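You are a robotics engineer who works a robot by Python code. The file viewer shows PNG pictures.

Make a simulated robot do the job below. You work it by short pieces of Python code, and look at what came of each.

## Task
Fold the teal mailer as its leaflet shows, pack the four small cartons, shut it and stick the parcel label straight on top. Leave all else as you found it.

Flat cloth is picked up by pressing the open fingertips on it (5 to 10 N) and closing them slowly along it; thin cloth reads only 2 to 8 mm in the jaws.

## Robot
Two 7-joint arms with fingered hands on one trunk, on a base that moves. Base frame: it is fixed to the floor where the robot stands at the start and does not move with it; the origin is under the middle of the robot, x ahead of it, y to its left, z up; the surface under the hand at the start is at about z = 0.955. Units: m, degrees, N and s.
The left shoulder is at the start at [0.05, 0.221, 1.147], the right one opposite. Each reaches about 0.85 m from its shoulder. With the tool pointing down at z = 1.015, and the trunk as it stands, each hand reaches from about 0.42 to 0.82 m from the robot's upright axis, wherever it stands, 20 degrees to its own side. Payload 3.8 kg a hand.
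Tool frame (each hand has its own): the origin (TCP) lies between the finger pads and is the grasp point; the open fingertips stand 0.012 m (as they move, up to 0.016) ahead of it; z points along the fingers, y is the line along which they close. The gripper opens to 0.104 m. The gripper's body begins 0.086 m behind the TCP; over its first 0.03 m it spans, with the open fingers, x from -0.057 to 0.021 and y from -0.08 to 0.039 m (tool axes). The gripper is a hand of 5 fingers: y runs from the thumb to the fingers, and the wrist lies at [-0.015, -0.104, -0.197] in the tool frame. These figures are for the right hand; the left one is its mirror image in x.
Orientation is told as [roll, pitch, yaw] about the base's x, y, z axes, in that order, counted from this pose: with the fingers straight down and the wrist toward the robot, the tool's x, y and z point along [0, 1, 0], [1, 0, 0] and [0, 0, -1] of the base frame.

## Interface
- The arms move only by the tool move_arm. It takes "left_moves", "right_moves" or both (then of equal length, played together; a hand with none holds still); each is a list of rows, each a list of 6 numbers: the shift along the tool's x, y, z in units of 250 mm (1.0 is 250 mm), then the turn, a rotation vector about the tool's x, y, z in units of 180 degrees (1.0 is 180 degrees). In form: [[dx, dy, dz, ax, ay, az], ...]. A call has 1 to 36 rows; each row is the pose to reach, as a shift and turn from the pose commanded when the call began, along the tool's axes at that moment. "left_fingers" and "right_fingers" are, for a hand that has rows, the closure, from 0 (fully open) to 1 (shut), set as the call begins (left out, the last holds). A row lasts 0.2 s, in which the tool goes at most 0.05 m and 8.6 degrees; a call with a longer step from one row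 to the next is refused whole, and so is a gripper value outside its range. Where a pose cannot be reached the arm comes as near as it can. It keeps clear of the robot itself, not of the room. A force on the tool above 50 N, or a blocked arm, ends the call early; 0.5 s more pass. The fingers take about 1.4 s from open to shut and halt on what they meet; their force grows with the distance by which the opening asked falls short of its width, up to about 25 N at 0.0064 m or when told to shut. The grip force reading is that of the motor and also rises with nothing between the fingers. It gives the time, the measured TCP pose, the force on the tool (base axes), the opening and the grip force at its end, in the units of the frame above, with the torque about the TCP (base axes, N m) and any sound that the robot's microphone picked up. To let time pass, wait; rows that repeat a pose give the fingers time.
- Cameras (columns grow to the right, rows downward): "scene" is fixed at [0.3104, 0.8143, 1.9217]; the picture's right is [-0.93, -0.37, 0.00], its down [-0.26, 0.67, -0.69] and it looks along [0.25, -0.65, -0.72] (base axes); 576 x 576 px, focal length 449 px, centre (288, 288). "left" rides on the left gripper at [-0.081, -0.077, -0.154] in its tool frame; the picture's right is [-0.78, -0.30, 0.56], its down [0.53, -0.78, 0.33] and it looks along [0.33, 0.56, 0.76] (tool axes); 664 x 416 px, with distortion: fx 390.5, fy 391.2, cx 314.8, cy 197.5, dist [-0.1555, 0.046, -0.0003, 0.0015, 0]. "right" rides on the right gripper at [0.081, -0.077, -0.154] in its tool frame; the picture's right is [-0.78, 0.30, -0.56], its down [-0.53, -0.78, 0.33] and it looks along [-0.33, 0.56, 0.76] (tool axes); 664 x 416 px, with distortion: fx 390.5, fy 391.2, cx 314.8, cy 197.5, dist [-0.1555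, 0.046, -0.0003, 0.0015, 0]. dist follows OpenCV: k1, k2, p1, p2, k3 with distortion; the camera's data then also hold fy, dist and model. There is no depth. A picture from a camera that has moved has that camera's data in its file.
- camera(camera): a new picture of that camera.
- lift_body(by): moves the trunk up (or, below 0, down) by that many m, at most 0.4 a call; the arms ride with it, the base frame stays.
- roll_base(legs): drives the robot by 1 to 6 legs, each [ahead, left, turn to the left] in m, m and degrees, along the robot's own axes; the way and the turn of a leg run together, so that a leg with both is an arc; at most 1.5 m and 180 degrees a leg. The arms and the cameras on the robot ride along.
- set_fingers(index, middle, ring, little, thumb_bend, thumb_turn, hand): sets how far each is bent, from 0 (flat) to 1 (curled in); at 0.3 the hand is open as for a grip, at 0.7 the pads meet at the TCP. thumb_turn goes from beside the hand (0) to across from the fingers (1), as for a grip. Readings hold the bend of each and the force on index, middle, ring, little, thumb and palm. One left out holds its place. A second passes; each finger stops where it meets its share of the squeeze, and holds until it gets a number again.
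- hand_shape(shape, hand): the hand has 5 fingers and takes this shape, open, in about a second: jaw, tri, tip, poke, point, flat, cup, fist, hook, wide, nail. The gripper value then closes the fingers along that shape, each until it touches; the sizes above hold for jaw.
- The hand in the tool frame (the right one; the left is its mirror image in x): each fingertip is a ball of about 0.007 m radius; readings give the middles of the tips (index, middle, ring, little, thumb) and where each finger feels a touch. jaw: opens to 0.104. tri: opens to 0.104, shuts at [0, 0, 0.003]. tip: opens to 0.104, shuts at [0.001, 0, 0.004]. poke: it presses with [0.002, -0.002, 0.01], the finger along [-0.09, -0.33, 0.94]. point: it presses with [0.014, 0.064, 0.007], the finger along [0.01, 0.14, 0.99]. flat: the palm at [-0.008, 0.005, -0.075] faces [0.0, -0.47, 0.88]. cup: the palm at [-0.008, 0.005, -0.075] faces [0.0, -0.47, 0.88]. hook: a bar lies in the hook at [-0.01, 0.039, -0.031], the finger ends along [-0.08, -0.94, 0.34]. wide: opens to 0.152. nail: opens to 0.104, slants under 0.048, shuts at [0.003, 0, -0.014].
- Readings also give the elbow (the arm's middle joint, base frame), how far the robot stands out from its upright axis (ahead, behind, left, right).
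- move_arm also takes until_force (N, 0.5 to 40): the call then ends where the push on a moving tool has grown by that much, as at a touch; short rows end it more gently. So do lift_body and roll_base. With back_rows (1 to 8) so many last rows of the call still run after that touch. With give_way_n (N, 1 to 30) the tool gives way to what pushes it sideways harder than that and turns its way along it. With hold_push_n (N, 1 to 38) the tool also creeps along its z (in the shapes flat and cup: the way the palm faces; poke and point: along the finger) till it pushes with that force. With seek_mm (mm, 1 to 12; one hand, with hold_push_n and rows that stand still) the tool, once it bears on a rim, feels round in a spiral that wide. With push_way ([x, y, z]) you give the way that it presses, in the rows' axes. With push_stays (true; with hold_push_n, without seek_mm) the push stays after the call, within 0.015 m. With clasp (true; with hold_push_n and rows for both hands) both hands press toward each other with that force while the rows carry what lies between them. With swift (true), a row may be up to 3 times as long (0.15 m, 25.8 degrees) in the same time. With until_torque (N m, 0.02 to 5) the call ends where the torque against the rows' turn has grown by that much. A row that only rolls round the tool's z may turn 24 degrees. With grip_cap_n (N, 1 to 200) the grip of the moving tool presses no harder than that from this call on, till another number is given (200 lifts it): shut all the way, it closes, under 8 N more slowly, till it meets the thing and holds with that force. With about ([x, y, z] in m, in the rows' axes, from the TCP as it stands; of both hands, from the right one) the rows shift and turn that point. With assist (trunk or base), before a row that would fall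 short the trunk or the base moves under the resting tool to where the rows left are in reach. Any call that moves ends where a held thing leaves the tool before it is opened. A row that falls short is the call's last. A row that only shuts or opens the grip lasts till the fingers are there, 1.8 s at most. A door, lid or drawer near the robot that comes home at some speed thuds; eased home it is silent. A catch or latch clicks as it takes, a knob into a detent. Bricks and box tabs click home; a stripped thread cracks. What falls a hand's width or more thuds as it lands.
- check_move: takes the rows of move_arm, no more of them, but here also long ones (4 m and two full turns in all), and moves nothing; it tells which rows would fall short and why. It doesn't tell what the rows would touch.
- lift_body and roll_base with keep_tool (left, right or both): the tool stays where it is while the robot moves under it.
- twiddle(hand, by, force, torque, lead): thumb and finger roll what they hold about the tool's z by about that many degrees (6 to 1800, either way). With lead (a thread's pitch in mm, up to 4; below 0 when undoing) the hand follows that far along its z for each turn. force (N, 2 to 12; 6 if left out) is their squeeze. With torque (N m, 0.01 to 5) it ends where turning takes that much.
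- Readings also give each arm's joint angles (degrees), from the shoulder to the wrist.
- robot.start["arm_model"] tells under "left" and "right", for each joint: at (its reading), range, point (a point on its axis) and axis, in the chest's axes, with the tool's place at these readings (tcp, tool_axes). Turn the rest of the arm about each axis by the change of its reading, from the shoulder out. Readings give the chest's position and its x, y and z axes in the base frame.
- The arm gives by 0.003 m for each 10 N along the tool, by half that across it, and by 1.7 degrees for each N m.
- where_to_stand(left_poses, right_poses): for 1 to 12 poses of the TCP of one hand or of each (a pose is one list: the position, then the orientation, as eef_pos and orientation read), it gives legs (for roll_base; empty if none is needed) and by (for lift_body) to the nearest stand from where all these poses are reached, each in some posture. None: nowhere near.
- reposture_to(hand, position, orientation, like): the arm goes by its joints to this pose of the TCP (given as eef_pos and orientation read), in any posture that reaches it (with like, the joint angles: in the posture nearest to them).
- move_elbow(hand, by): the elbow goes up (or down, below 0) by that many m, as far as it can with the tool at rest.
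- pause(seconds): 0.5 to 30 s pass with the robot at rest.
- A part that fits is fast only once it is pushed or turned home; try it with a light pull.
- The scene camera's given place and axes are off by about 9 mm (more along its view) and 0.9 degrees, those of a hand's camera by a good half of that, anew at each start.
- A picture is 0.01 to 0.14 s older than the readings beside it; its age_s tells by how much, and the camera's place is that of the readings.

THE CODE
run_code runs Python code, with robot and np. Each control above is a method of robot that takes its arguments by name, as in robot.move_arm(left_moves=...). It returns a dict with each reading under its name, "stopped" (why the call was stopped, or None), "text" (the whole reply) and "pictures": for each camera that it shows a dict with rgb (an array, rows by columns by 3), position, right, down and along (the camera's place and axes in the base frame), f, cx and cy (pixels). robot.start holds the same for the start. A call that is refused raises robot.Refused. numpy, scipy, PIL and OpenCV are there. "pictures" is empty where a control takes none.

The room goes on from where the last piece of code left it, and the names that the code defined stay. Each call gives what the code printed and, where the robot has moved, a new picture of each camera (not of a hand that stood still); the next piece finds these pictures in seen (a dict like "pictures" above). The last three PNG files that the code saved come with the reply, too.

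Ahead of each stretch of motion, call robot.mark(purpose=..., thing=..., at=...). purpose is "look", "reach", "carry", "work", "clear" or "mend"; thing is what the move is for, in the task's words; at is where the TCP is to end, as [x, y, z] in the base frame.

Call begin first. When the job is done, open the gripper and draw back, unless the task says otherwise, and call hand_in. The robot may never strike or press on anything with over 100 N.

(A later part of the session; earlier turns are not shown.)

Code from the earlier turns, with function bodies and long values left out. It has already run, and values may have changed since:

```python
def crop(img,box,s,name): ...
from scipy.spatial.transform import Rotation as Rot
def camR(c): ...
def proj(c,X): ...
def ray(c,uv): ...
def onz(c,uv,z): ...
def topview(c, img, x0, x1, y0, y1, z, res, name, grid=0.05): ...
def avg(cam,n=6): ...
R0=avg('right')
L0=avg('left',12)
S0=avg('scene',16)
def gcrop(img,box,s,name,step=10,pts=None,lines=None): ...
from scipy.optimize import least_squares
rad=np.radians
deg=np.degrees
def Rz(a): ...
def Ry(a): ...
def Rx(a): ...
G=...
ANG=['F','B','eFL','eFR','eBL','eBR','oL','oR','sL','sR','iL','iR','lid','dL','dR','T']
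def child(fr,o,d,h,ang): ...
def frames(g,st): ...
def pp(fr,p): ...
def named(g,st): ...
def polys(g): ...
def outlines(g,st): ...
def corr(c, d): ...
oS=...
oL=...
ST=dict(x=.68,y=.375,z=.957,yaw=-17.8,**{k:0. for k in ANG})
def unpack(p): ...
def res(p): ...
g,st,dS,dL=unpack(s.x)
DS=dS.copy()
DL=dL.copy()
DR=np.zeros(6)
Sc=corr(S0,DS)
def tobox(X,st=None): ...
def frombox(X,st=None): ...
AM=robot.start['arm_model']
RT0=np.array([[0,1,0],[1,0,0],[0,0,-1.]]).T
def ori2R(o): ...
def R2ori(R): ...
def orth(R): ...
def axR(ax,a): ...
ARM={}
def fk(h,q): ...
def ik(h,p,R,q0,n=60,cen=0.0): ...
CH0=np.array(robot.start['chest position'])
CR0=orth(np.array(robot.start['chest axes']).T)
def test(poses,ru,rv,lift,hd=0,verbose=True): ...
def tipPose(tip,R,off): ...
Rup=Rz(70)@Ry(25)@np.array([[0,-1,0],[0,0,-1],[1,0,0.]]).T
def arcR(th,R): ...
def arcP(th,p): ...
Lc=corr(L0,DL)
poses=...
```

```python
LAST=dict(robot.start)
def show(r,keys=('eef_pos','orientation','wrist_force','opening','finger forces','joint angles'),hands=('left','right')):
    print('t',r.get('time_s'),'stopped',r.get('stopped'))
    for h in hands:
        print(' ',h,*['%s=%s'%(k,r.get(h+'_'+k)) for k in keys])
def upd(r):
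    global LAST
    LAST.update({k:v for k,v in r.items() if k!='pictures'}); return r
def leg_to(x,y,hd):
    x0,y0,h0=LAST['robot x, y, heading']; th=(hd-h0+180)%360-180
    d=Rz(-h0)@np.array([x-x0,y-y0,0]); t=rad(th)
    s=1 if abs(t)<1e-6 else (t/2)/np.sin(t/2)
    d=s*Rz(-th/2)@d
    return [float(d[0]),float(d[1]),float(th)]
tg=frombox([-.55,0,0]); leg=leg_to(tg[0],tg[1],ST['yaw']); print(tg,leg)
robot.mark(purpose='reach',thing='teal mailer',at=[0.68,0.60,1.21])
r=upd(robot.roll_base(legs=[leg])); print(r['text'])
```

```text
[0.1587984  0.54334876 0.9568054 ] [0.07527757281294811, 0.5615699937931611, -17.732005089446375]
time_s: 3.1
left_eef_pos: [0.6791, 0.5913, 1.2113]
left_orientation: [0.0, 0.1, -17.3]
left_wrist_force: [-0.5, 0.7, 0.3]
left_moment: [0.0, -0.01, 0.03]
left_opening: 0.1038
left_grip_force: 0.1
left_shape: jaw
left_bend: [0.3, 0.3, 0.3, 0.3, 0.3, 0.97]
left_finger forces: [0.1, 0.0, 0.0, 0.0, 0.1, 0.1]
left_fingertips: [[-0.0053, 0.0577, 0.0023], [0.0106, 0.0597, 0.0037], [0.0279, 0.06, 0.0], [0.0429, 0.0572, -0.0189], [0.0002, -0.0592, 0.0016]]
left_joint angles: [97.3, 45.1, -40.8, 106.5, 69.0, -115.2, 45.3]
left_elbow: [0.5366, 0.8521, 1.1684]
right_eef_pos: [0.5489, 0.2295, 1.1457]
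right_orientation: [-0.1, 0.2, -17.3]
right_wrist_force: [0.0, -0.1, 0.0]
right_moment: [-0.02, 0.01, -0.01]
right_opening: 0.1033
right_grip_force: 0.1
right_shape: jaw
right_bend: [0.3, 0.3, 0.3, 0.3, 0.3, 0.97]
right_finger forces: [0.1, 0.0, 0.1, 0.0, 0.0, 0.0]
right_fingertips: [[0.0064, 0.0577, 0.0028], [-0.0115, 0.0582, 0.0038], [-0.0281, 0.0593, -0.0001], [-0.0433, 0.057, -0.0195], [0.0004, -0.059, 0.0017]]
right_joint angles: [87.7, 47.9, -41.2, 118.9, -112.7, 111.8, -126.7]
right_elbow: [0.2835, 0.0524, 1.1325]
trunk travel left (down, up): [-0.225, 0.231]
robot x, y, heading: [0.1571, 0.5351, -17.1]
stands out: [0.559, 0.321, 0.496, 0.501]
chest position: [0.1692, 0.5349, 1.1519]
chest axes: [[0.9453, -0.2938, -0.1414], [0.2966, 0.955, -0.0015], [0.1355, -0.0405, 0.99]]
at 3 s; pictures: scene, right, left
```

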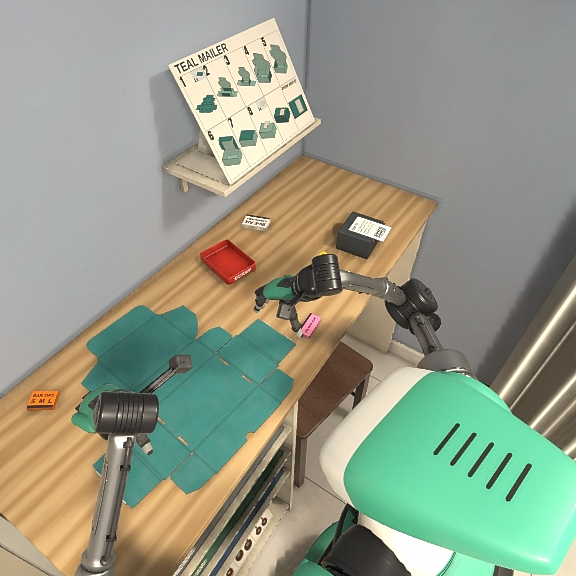

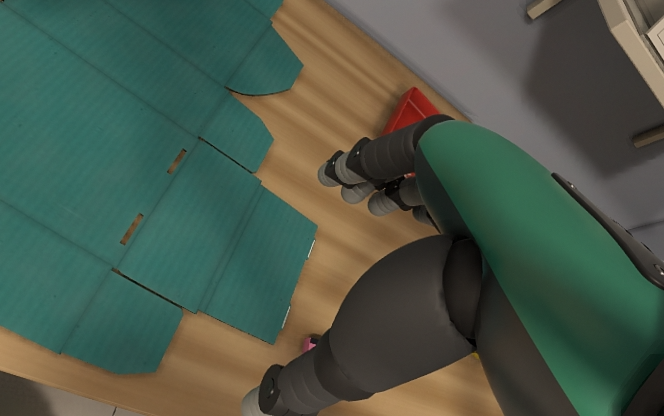

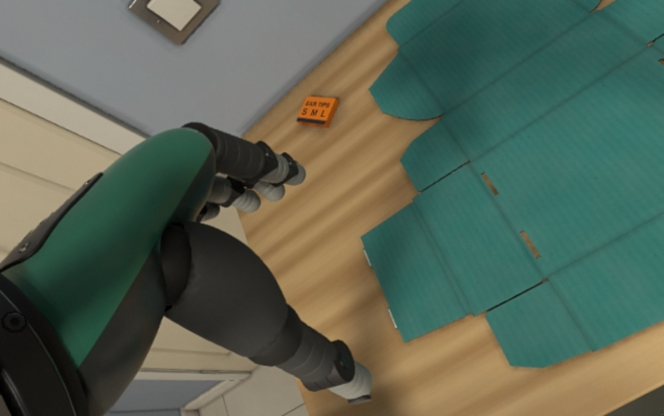

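```python
L1=avg('left',8); R1=avg('right',8); S1=avg('scene',8)
def CC(c,name): return corr(c,{'scene':DS,'left':DL,'right':DR}[name])
def overlay(c,name,box,s,fn,st=None,extra=None,step=20):
    cc=CC(c,name); ls=[]
    for k,o in outlines(G,st or ST).items():
        oo=np.concatenate([np.linspace(o[i],o[i+1],6) for i in range(len(o)-1)])
        ls.append(proj(cc,oo))
    if extra is not None:
        for e in extra: ls.append((proj(cc,e),(255,255,0,230)))
    gcrop(c['rgb'],box,s,fn,step,lines=ls)
gcrop(R1['rgb'],(40,0,340,390),3.5,'a.png',20)
gcrop(L1['rgb'],(345,0,664,385),3.5,'b.png',20)
gcrop(S1['rgb'],(325,200,405,270),12,'c.png',10)
```

```text
at 3 s; pictures: a.png, b.png, c.png
```

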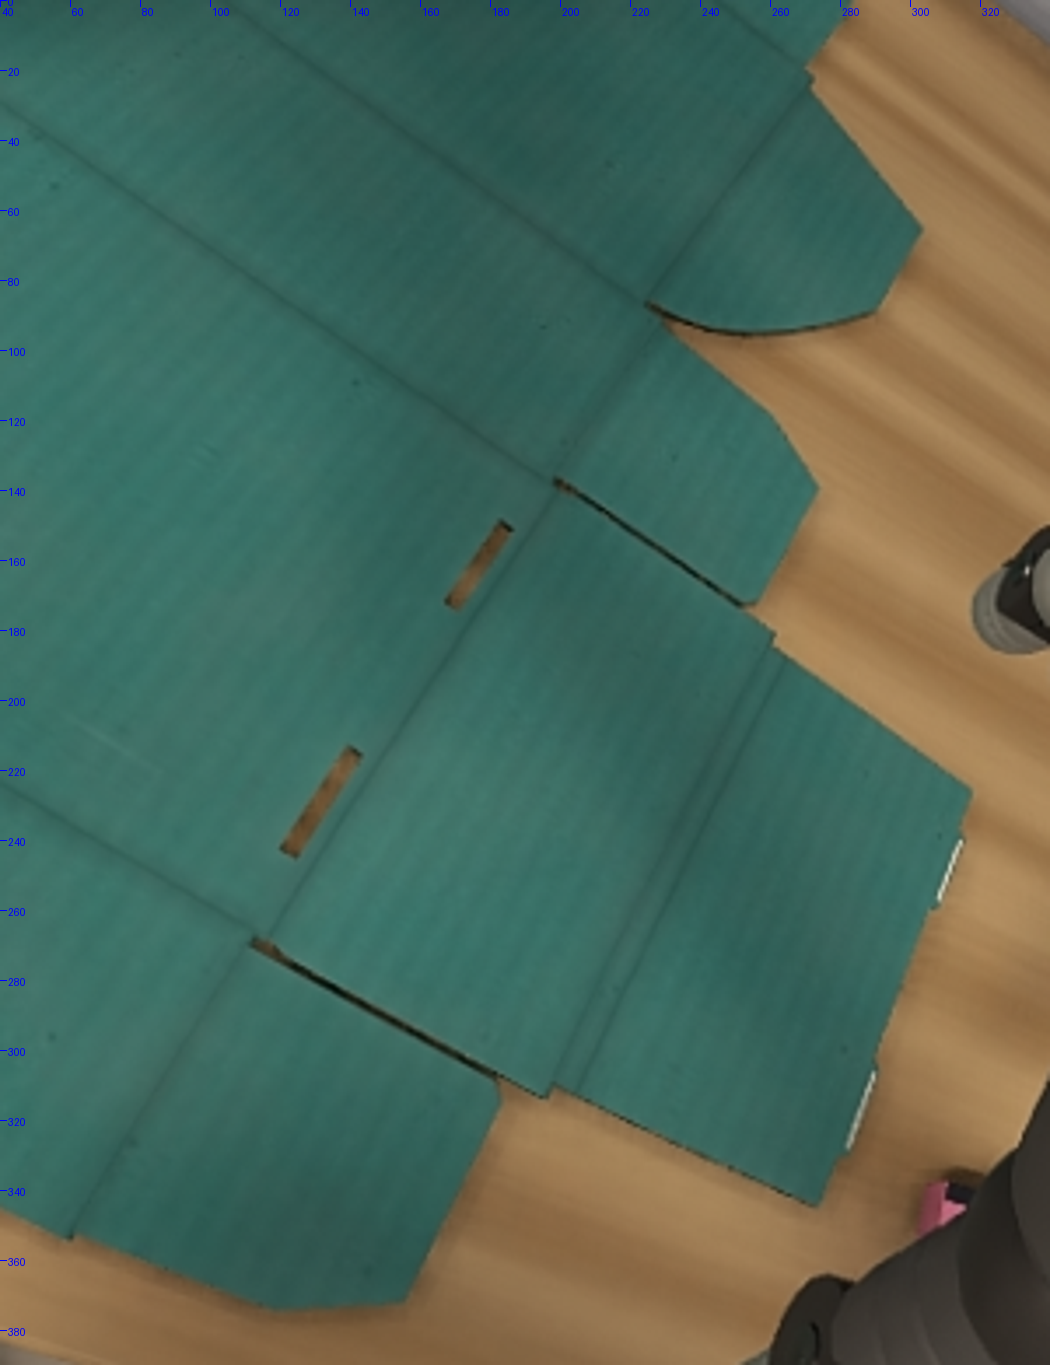

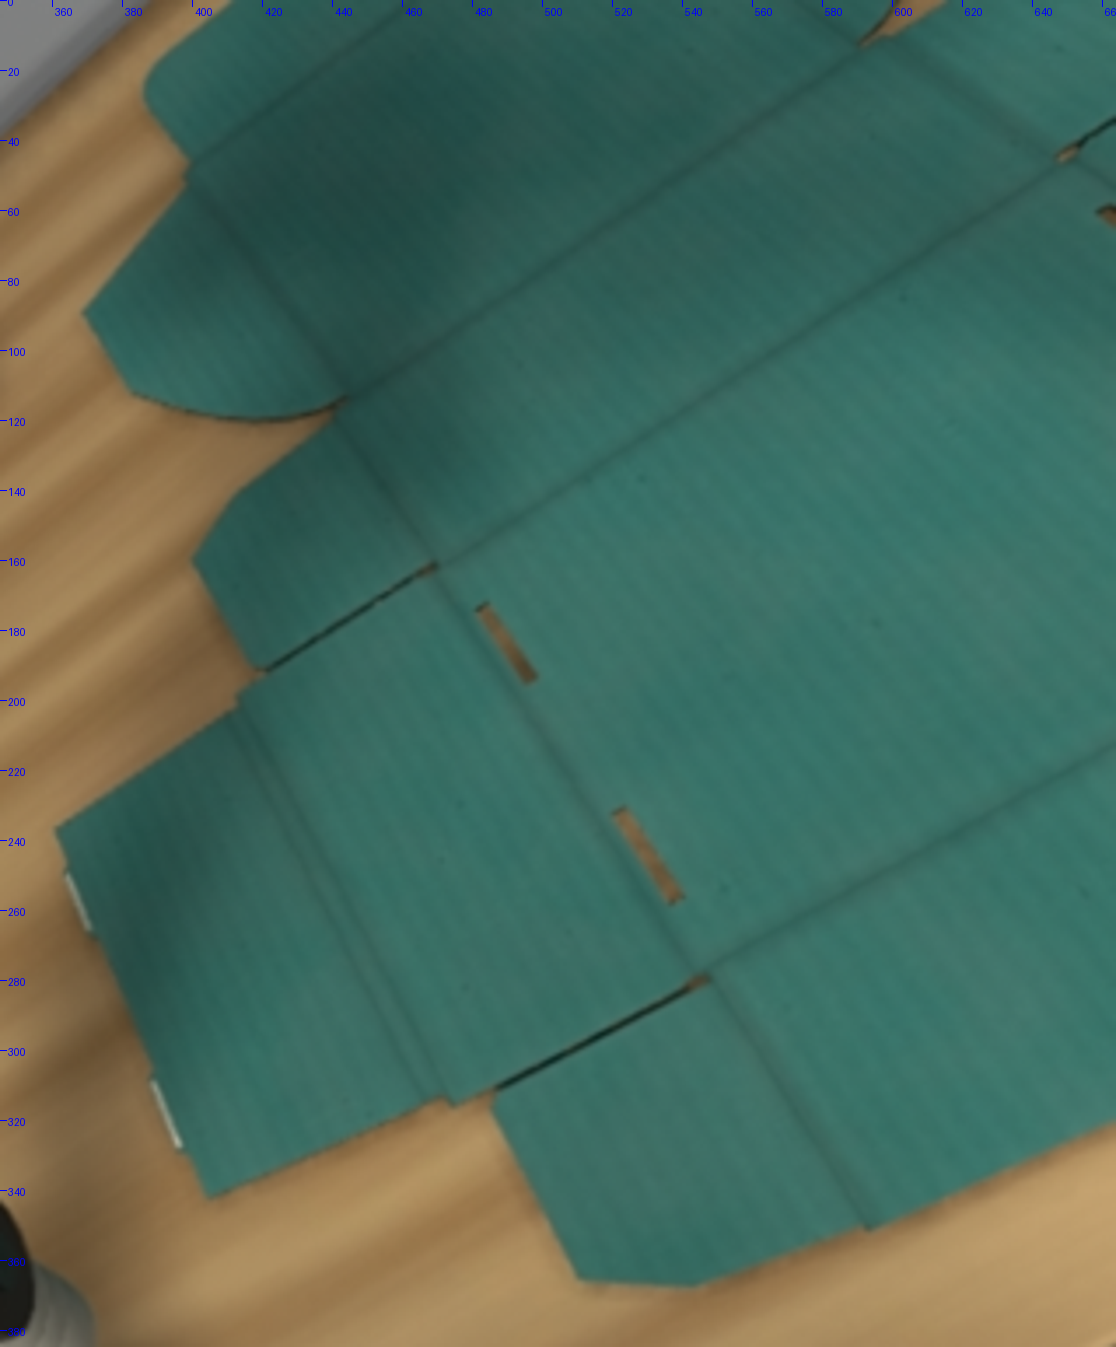

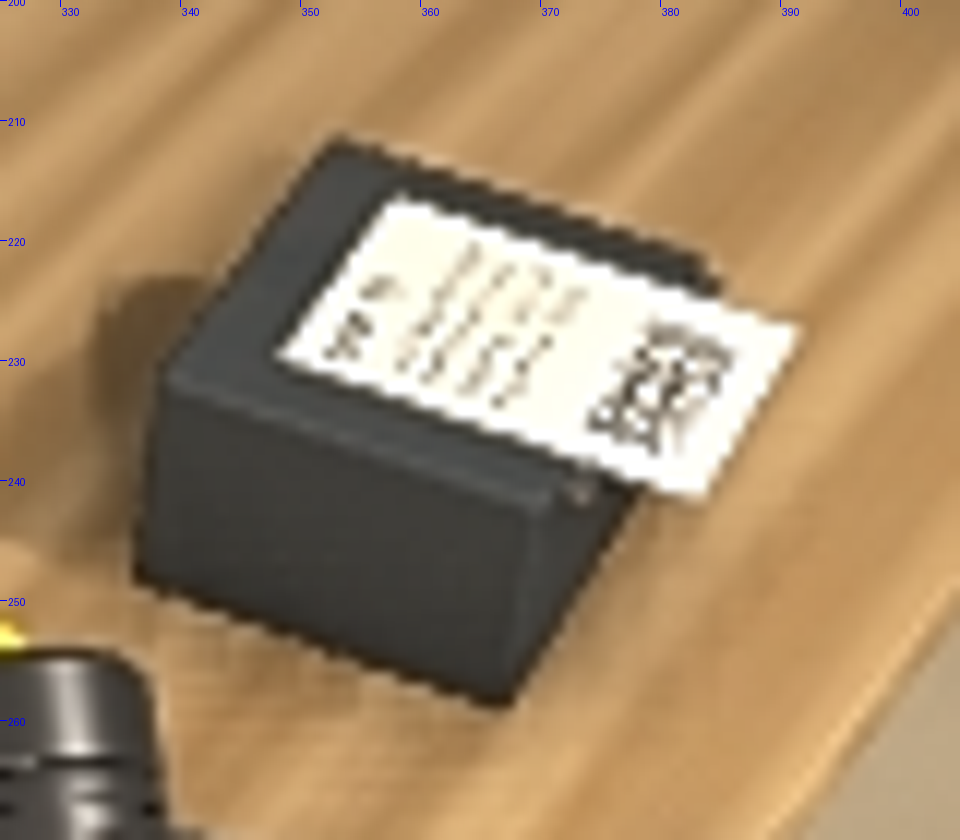

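```python
def cv(d,x0,y0,s): return {k:(x0+v[0]/s,y0+v[1]/s) for k,v in d.items()}
oR1=cv(dict(slotBR=(480,565),slotFR=(321,802),outBR=(776,633),outFR=(547,1098),innBR=(973,791),innFR=(819,1206),topFR=(70,1239),e1FR=(406,1301),e2FR=(272,1309),e1BR=(819,488),e2BR=(770,411),d1R=(923,230),d2R=(877,311),lid0R=(645,301),lid1R=(815,77),baseBR=(561,489),baseFR=(264,938),topBR=(667,324)),40,0,3.5)
oL1=cv(dict(slotBL=(507,644),slotFL=(648,856),outBL=(236,697),outFL=(453,1107),innBL=(54,829),innFL=(210,1198),topFL=(870,1230),e1FL=(580,1280),e2FL=(697,1286),e1BL=(191,559),e2BL=(237,493),d1L=(82,313),d2L=(133,394),lid0L=(349,396),lid1L=(183,174),baseBL=(433,574),baseFL=(703,973),topBL=(332,416),lid0R=(858,45),baseBR=(1068,160)),345,0,3.5)
OBS=[('scene',S0,oS,.5),('left',L0,oL,.6),('left',L1,oL1,.6),('right',R1,oR1,.6)]
gk=[k for k in G if k not in('ht','bt','ws')]; sk=['x','y','z','yaw']
def unpack(p):
    g=dict(G); g.update(zip(gk,p[:len(gk)])); st=dict(ST); st.update(zip(sk,p[len(gk):len(gk)+len(sk)])); return g,st,dict(scene=p[-18:-12],left=p[-12:-6],right=p[-6:])
def res(p):
    g,st,D=unpack(p); N=named(g,st); r=[]
    for n,c,o,sg in OBS:
        r+=list(((proj(corr(c,D[n]),[N[k] for k in o])-np.array(list(o.values())))/sg).ravel())
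    r+=list(D['scene'][:3]/.006)+list(D['scene'][3:]/.55)
    for n in('left','right'): r+=list(D[n][:3]/.003)+list(D[n][3:]/.3)
    r+=[(st['z']-.9565)/.002]
    return np.array(r)
p0=np.array([G[k] for k in gk]+[ST[k] for k in sk]+list(DS)+list(DL)+list(DR),float)
s=least_squares(res,p0,x_scale='jac'); g,st,D=unpack(s.x)
sd=np.sqrt(np.diag(np.linalg.inv(s.jac.T@s.jac)))
print('rms',np.sqrt(np.mean(s.fun**2)))
for k,v,e in zip(gk+sk+['dS']*6+['dL']*6+['dR']*6,s.x,sd): print(k,round(v,4),round(e,4),end=' | ')
G.update(g); ST.update(st); DS,DL,DR=D['scene'],D['left'],D['right']
overlay(R1,'right',(0,0,340,400),3,'a.png'); overlay(L1,'left',(340,0,664,400),3,'b.png'); overlay(S0,'scene',(70,295,305,515),5,'c.png')
```

```text
rms 0.8093413493239898
a 0.0744 0.0003 | b 0.1103 0.0003 | hf 0.0745 0.0004 | hb 0.0754 0.0004 | be 0.1086 0.0003 | el 0.0692 0.0004 | ec1 0.0568 0.0004 | ec2 0.0438 0.0003 | eh 0.0698 0.0004 | ho 0.0766 0.0003 | hi 0.0715 0.0004 | ai 0.0684 0.0003 | ao 0.0755 0.0003 | ll 0.1442 0.0008 | bl 0.1 0.0003 | dh 0.0657 0.0004 | d1 0.1147 0.0007 | d2 0.0629 0.0007 | su 0.0393 0.0003 | sv 0.1045 0.0003 | x 0.6817 0.0018 | y 0.3797 0.0018 | z 0.9576 0.0015 | yaw -18.0229 0.0808 | dS 0.0001 0.0037 | dS 0.0012 0.0034 | dS -0.0078 0.0028 | dS -0.5885 0.1566 | dS 0.5662 0.1592 | dS -0.3648 0.1231 | dL 0.0001 0.0019 | dL 0.0036 0.002 | dL -0.006 0.0018 | dL 0.5298 0.1381 | dL -0.5661 0.1137 | dL 0.6285 0.1074 | dR 0.001 0.002 | dR -0.0019 0.002 | dR 0.0106 0.0018 | dR 0.0874 0.1515 | dR 0.1592 0.1926 | dR 0.2007 0.1492 |
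at 3 s; pictures: a.png, b.png, c.png
```

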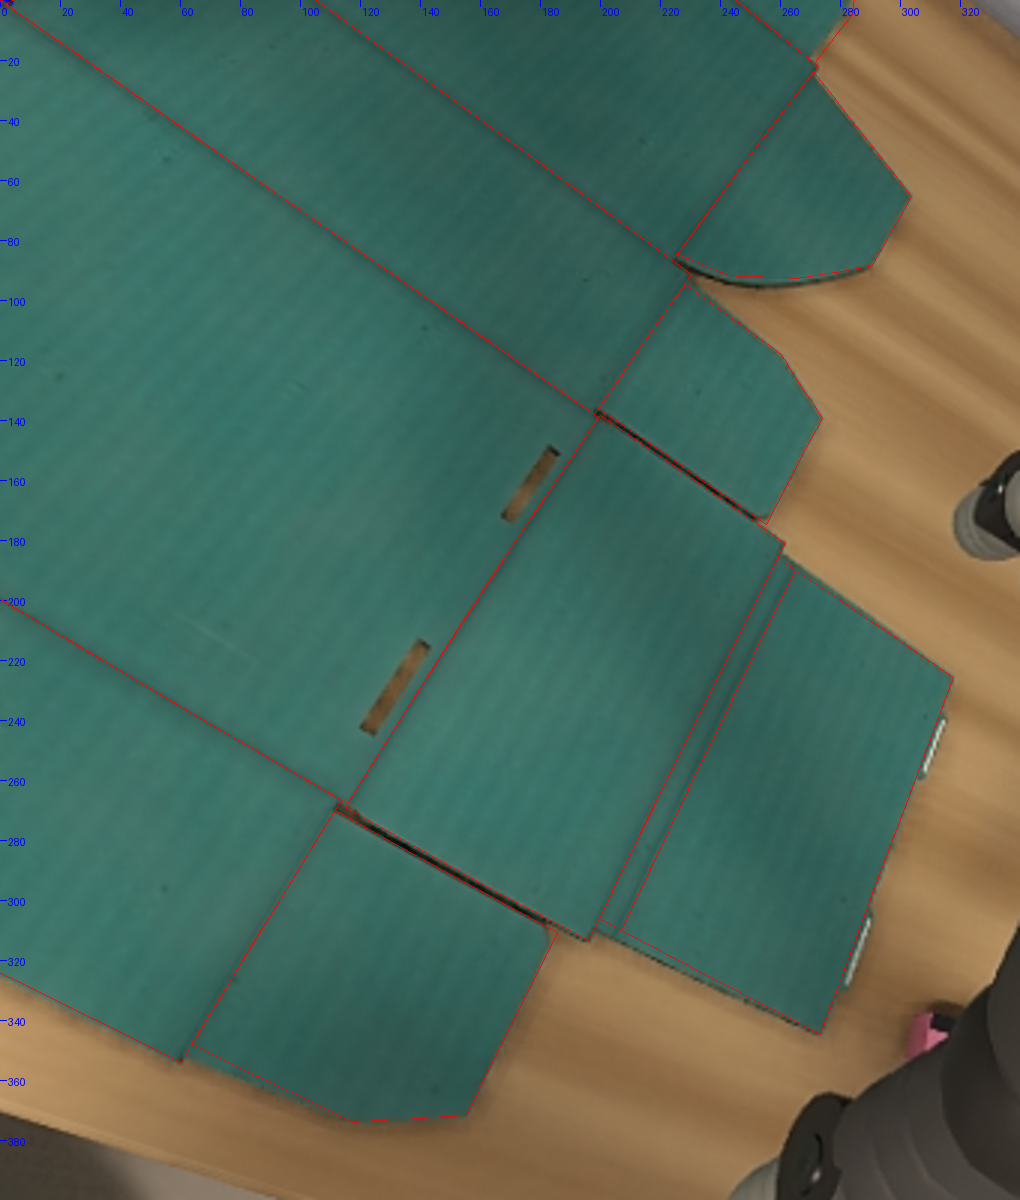

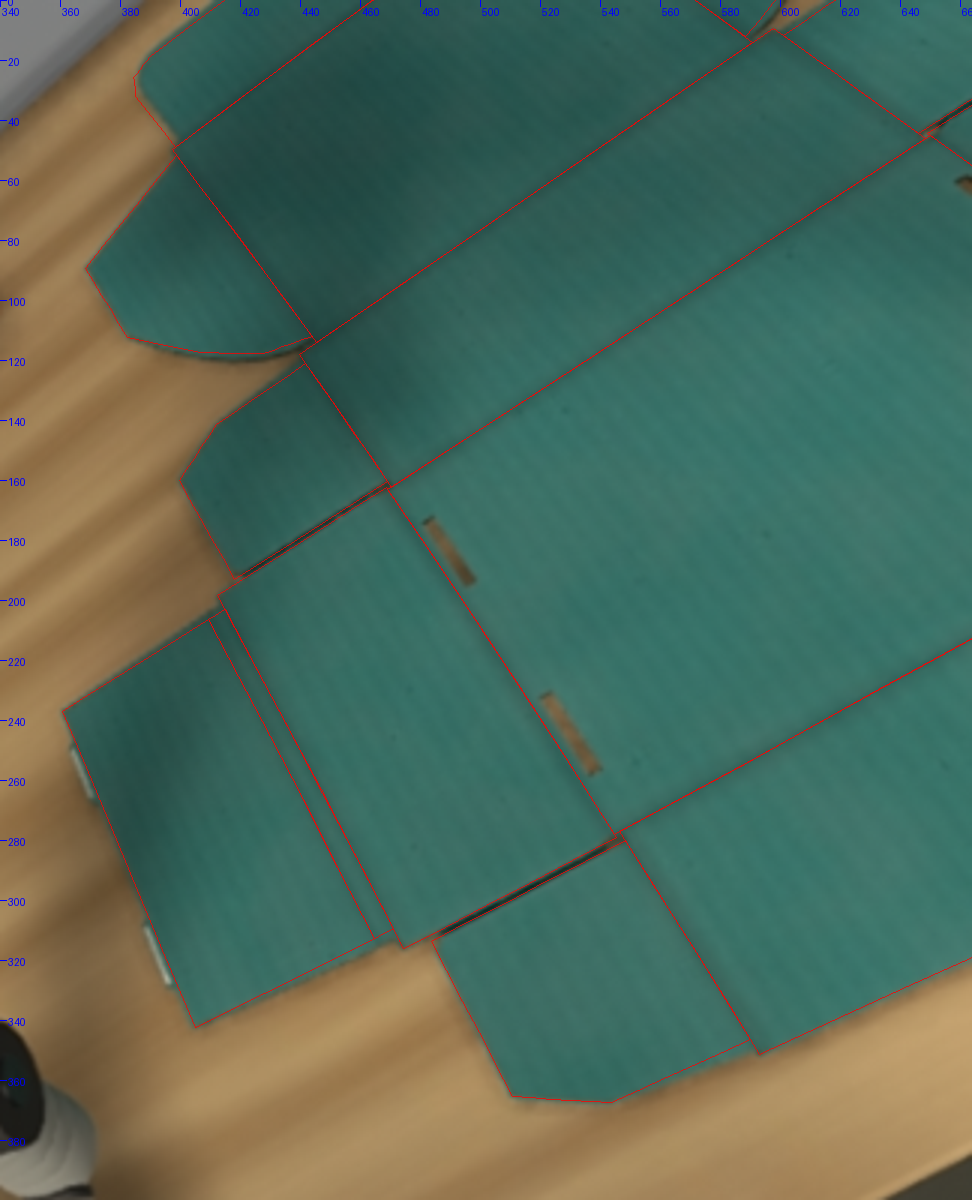

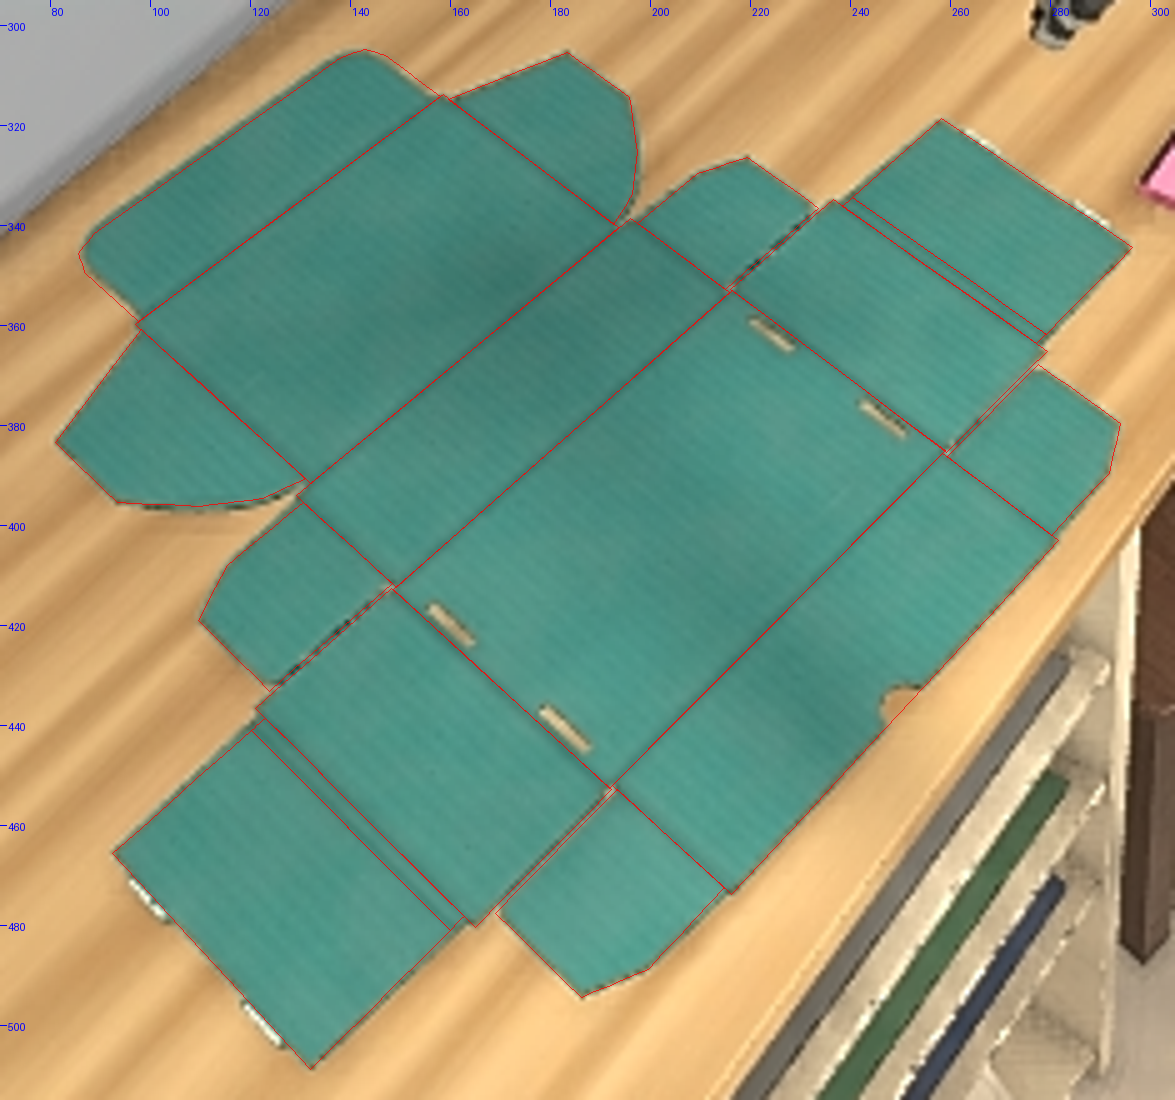

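```python
from scipy.interpolate import PchipInterpolator
from scipy.spatial.transform import Slerp
CMD={}
def meas(h): return np.array(LAST[h+'_eef_pos'],float),ori2R(LAST[h+'_orientation'])
def sync(*hs):
    for h in hs or ('left','right'): CMD[h]=meas(h)
sync()
def BR(o,st=None): return Rz((st or ST)['yaw'])@ori2R(o)
def torows(h,poses):
    p0,R0=CMD[h]
    return [[float(v) for v in np.r_[R0.T@(p-p0)/.25,Rot.from_matrix(R0.T@R).as_rotvec()/np.pi]] for p,R in poses]
def dense(way,n=400,smooth=True):
    ps=np.array([w[0] for w in way]); Rs=Rot.from_matrix([w[1] for w in way])
    seg=np.maximum(np.linalg.norm(np.diff(ps,axis=0),axis=1)/.05,deg((Rs[:-1].inv()*Rs[1:]).magnitude())/8.6)+1e-6
    t=np.r_[0,np.cumsum(seg)]; tt=np.linspace(0,t[-1],n)
    pd=PchipInterpolator(t,ps)(tt) if smooth and len(way)>2 else np.stack([np.interp(tt,t,ps[:,i]) for i in range(3)],1)
    return pd,Slerp(t,Rs)(np.clip(tt,0,t[-1]))
def plan(h,way,v=.04,w=7.5,n=None,ease=True,smooth=True,start=None):
    pd,Rd=dense([start or CMD[h]]+list(way),smooth=smooth)
    c=np.r_[0,np.cumsum(np.maximum(np.linalg.norm(np.diff(pd,axis=0),axis=1)/v,deg((Rd[:-1].inv()*Rd[1:]).magnitude())/w)+1e-9)]
    nmin=int(np.ceil(c[-1]+(1.0 if ease and c[-1]>1.5 else 0)-1e-6)); n=max(n or 0,nmin,1)
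    wts=np.ones(n)
    if ease and n>2: wts[0]=wts[-1]=.5
    sN=np.cumsum(wts)/wts.sum()*c[-1]; idx=np.interp(sN,c,np.arange(len(c)))
    sl=Slerp(np.arange(len(c)),Rd)
    return [(np.array([np.interp(i,np.arange(len(c)),pd[:,k]) for k in range(3)]),sl(min(i,len(c)-1)).as_matrix()) for i in idx]
def run(left=None,right=None,lf=None,rf=None,quiet=False,**kw):
    a={}
    if left is not None and right is not None:
        n=max(len(left),len(right)); left=left+[left[-1]]*(n-len(left)); right=right+[right[-1]]*(n-len(right))
    if left is not None: a['left_moves']=torows('left',left)
    if right is not None: a['right_moves']=torows('right',right)
    if lf is not None: a['left_fingers']=lf
    if rf is not None: a['right_fingers']=rf
    r=upd(robot.move_arm(**a,**kw))
    for h,ps in (('left',left),('right',right)):
        if ps is not None:
            CMD[h]=ps[-1]
            if r['stopped'] or 'hold_push_n' in kw or 'give_way_n' in kw: sync(h)
    if not quiet: rep(r,[h for h,ps in (('left',left),('right',right)) if ps is not None])
    return r
def both(lw,rw,**k):
    n=max(len(plan('left',lw,**k)),len(plan('right',rw,**k))); return plan('left',lw,n=n,**k),plan('right',rw,n=n,**k)
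def check(left=None,right=None):
    a={}
    if left is not None and right is not None:
        n=max(len(left),len(right)); left=left+[left[-1]]*(n-len(left)); right=right+[right[-1]]*(n-len(right))
    if left is not None: a['left_moves']=torows('left',left)
    if right is not None: a['right_moves']=torows('right',right)
    t=robot.check_move(**a)['text']; print('check:',t); return t
def tips(h):
    p,R=meas(h); return p+np.array(LAST[h+'_fingertips'])@R.T
STD=('time_s','trunk travel','robot x','stands out','chest p','chest a')
def rep(r,hands=('left','right')):
    ex=[l for l in r['text'].split('\n') if not l.startswith(STD+tuple(h+'_'+k for h in('left','right') for k in('eef','orient','wrist_force:','moment','opening','grip_f','shape','bend','finger forces','fingertips','joint','elbow')))]
    print('t',r.get('time_s'),'stopped:',r.get('stopped'),ex)
    for h in hands:
        p,R=meas(h); Rb=Rz(-ST['yaw'])
        print(' ',h,'box',tobox(p).round(4),'ori',R2ori(Rb@R).round(1),'err',(Rb@(p-CMD[h][0])*1000).round(1),'F',(Rb@LAST[h+'_wrist_force']).round(1),'ff',LAST[h+'_finger forces'],'open',LAST[h+'_opening'],'q',LAST[h+'_joint angles'])
        T=tobox(tips(h)); print('     idx',T[0].round(4),'mid',T[1].round(4),'thumb',T[4].round(4))
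lw=[(frombox([-.015,.05,.045]),BR([0,0,-90]))]
rw=[(frombox([-.14,-.055,.05]),BR([0,-15,5]))]
lp,rp=both(lw,rw); print(len(lp)); check(lp,rp)
robot.mark(purpose='reach',thing='teal mailer',at=[float(v) for v in lw[-1][0]])
r=upd(robot.hand_shape(shape='nail',hand='right')); print(r['right_fingertips'],r['right_bend'])
r=run(lp,rp,lf=.5,rf=.6); print(r['right_fingertips'],r['left_fingertips'],r['right_bend'],r['chest position'])
```

```text
14
check: every row is in reach
left fingertips at the last pose, as now bent (base frame): [[0.659, 0.377, 1.001], [0.675, 0.37, 1.0], [0.691, 0.364, 1.004], [0.706, 0.362, 1.023], [0.701, 0.486, 1.002]]
right fingertips at the last pose, as now bent (base frame): [[0.588, 0.364, 1.021], [0.585, 0.347, 1.02], [0.58, 0.331, 1.024], [0.57, 0.317, 1.041], [0.476, 0.383, 0.991]]
[[0.0005, 0.0584, 0.0012], [-0.0085, -0.0031, -0.0434], [-0.0249, -0.0083, -0.0506], [-0.0371, -0.0089, -0.0563], [0.0004, -0.059, 0.0017]] [0.31, 0.9, 0.92, 0.92, 0.3, 0.97]
t 7.5 stopped: None ["left joints allow a turn about the tool's z of: [70.0, -230.0]", "right joints allow a turn about the tool's z of: [280.0, 0.0]"]
  left box [-0.0149  0.0459  0.0448] ori [  0.1  -0.3 -89.7] err [ 0.1 -4.1 -0.2] F [ 0.2 -0.2  0.5] ff [0.0, 0.0, 0.0, 0.1, 0.0, 0.1] open 0.0513 q [77.8, 28.8, -50.6, 82.8, 93.3, -88.4, -42.4]
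     idx [-0.0205  0.0126  0.0405] mid [-0.0038  0.0131  0.0414] thumb [-0.0147  0.0791  0.0417]
  right box [-0.1401 -0.0568  0.0506] ori [ -0.  -15.    5.2] err [-0.1 -1.8  0.6] F [-0.3 -0.1  1. ] ff [0.0, 0.1, 0.0, 0.0, 0.0, 0.0] open 0.0415 q [86.0, 42.6, -74.3, 143.6, -142.6, 101.3, -95.8]
     idx [-0.1176 -0.0538  0.0718] mid [-0.155  -0.0669  0.0952] thumb [-0.1709 -0.0577  0.0576]
[[0.001, 0.0274, -0.0146], [-0.0087, -0.0037, -0.0471], [-0.0253, -0.0065, -0.0549], [-0.0355, -0.0081, -0.0629], [0.0019, -0.0279, -0.0147]] [[-0.0057, 0.0333, 0.0045], [0.011, 0.0329, 0.0036], [0.0268, 0.0341, -0.0001], [0.0423, 0.0355, -0.013], [0.0004, -0.0332, 0.0029]] [0.64, 0.93, 0.95, 0.96, 0.42, 1.0] [0.1687, 0.534, 1.1524]
at 7 s; pictures: scene, right, left
```

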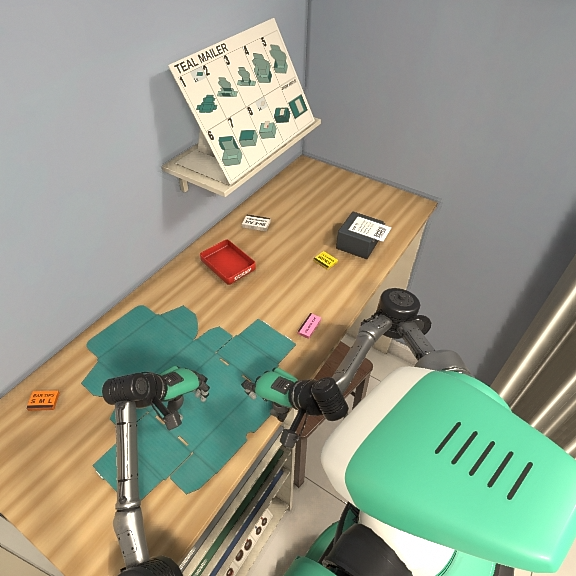

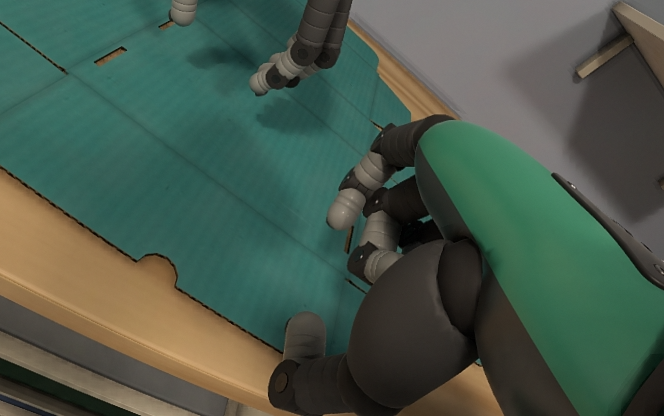

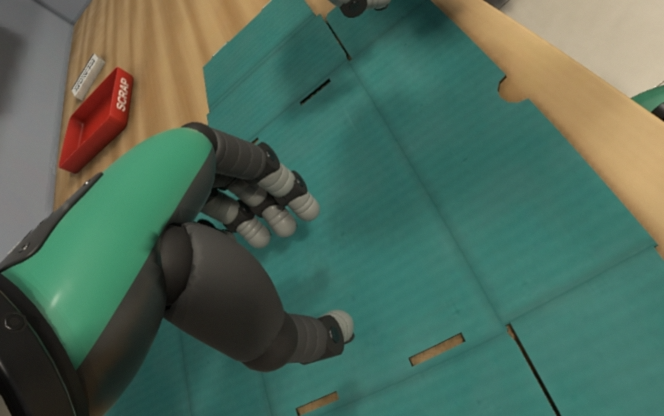

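```python
L2=avg('left',6); R2=avg('right',6); S2=avg('scene',6); upd(robot.camera(camera='scene'))
print({k:LAST[k] for k in LAST if 'eef' in k or 'orient' in k or 'robot' in k})
def ballring(cc,X,r=.007):
    d=X-cc['position']; d/=np.linalg.norm(d); a=np.cross(d,[0,0,1.]); a/=np.linalg.norm(a); b=np.cross(d,a)
    t=np.linspace(0,2*np.pi,25); return X+r*(np.outer(np.cos(t),a)+np.outer(np.sin(t),b))
def ov(c,name,box,s,fn,st=None,step=20,extra=()):
    cc=CC(c,name); overlay(c,name,box,s,fn,st,[ballring(cc,X) for h in('left','right') for X in tips(h)]+list(extra),step)
ov(R2,'right',(0,0,460,416),3,'a.png'); ov(L2,'left',(200,0,664,416),3,'b.png'); ov(S2,'scene',(140,340,320,480),7,'c.png')
```

```text
{'left_eef_pos': [0.6817, 0.428, 1.0024], 'left_orientation': [0.1, -0.3, -107.7], 'right_eef_pos': [0.5309, 0.369, 1.0082], 'right_orientation': [0.0, -15.0, -12.8], 'robot x, y, heading': [0.1569, 0.5348, -17.0]}
at 7 s; pictures: a.png, b.png, c.png
```

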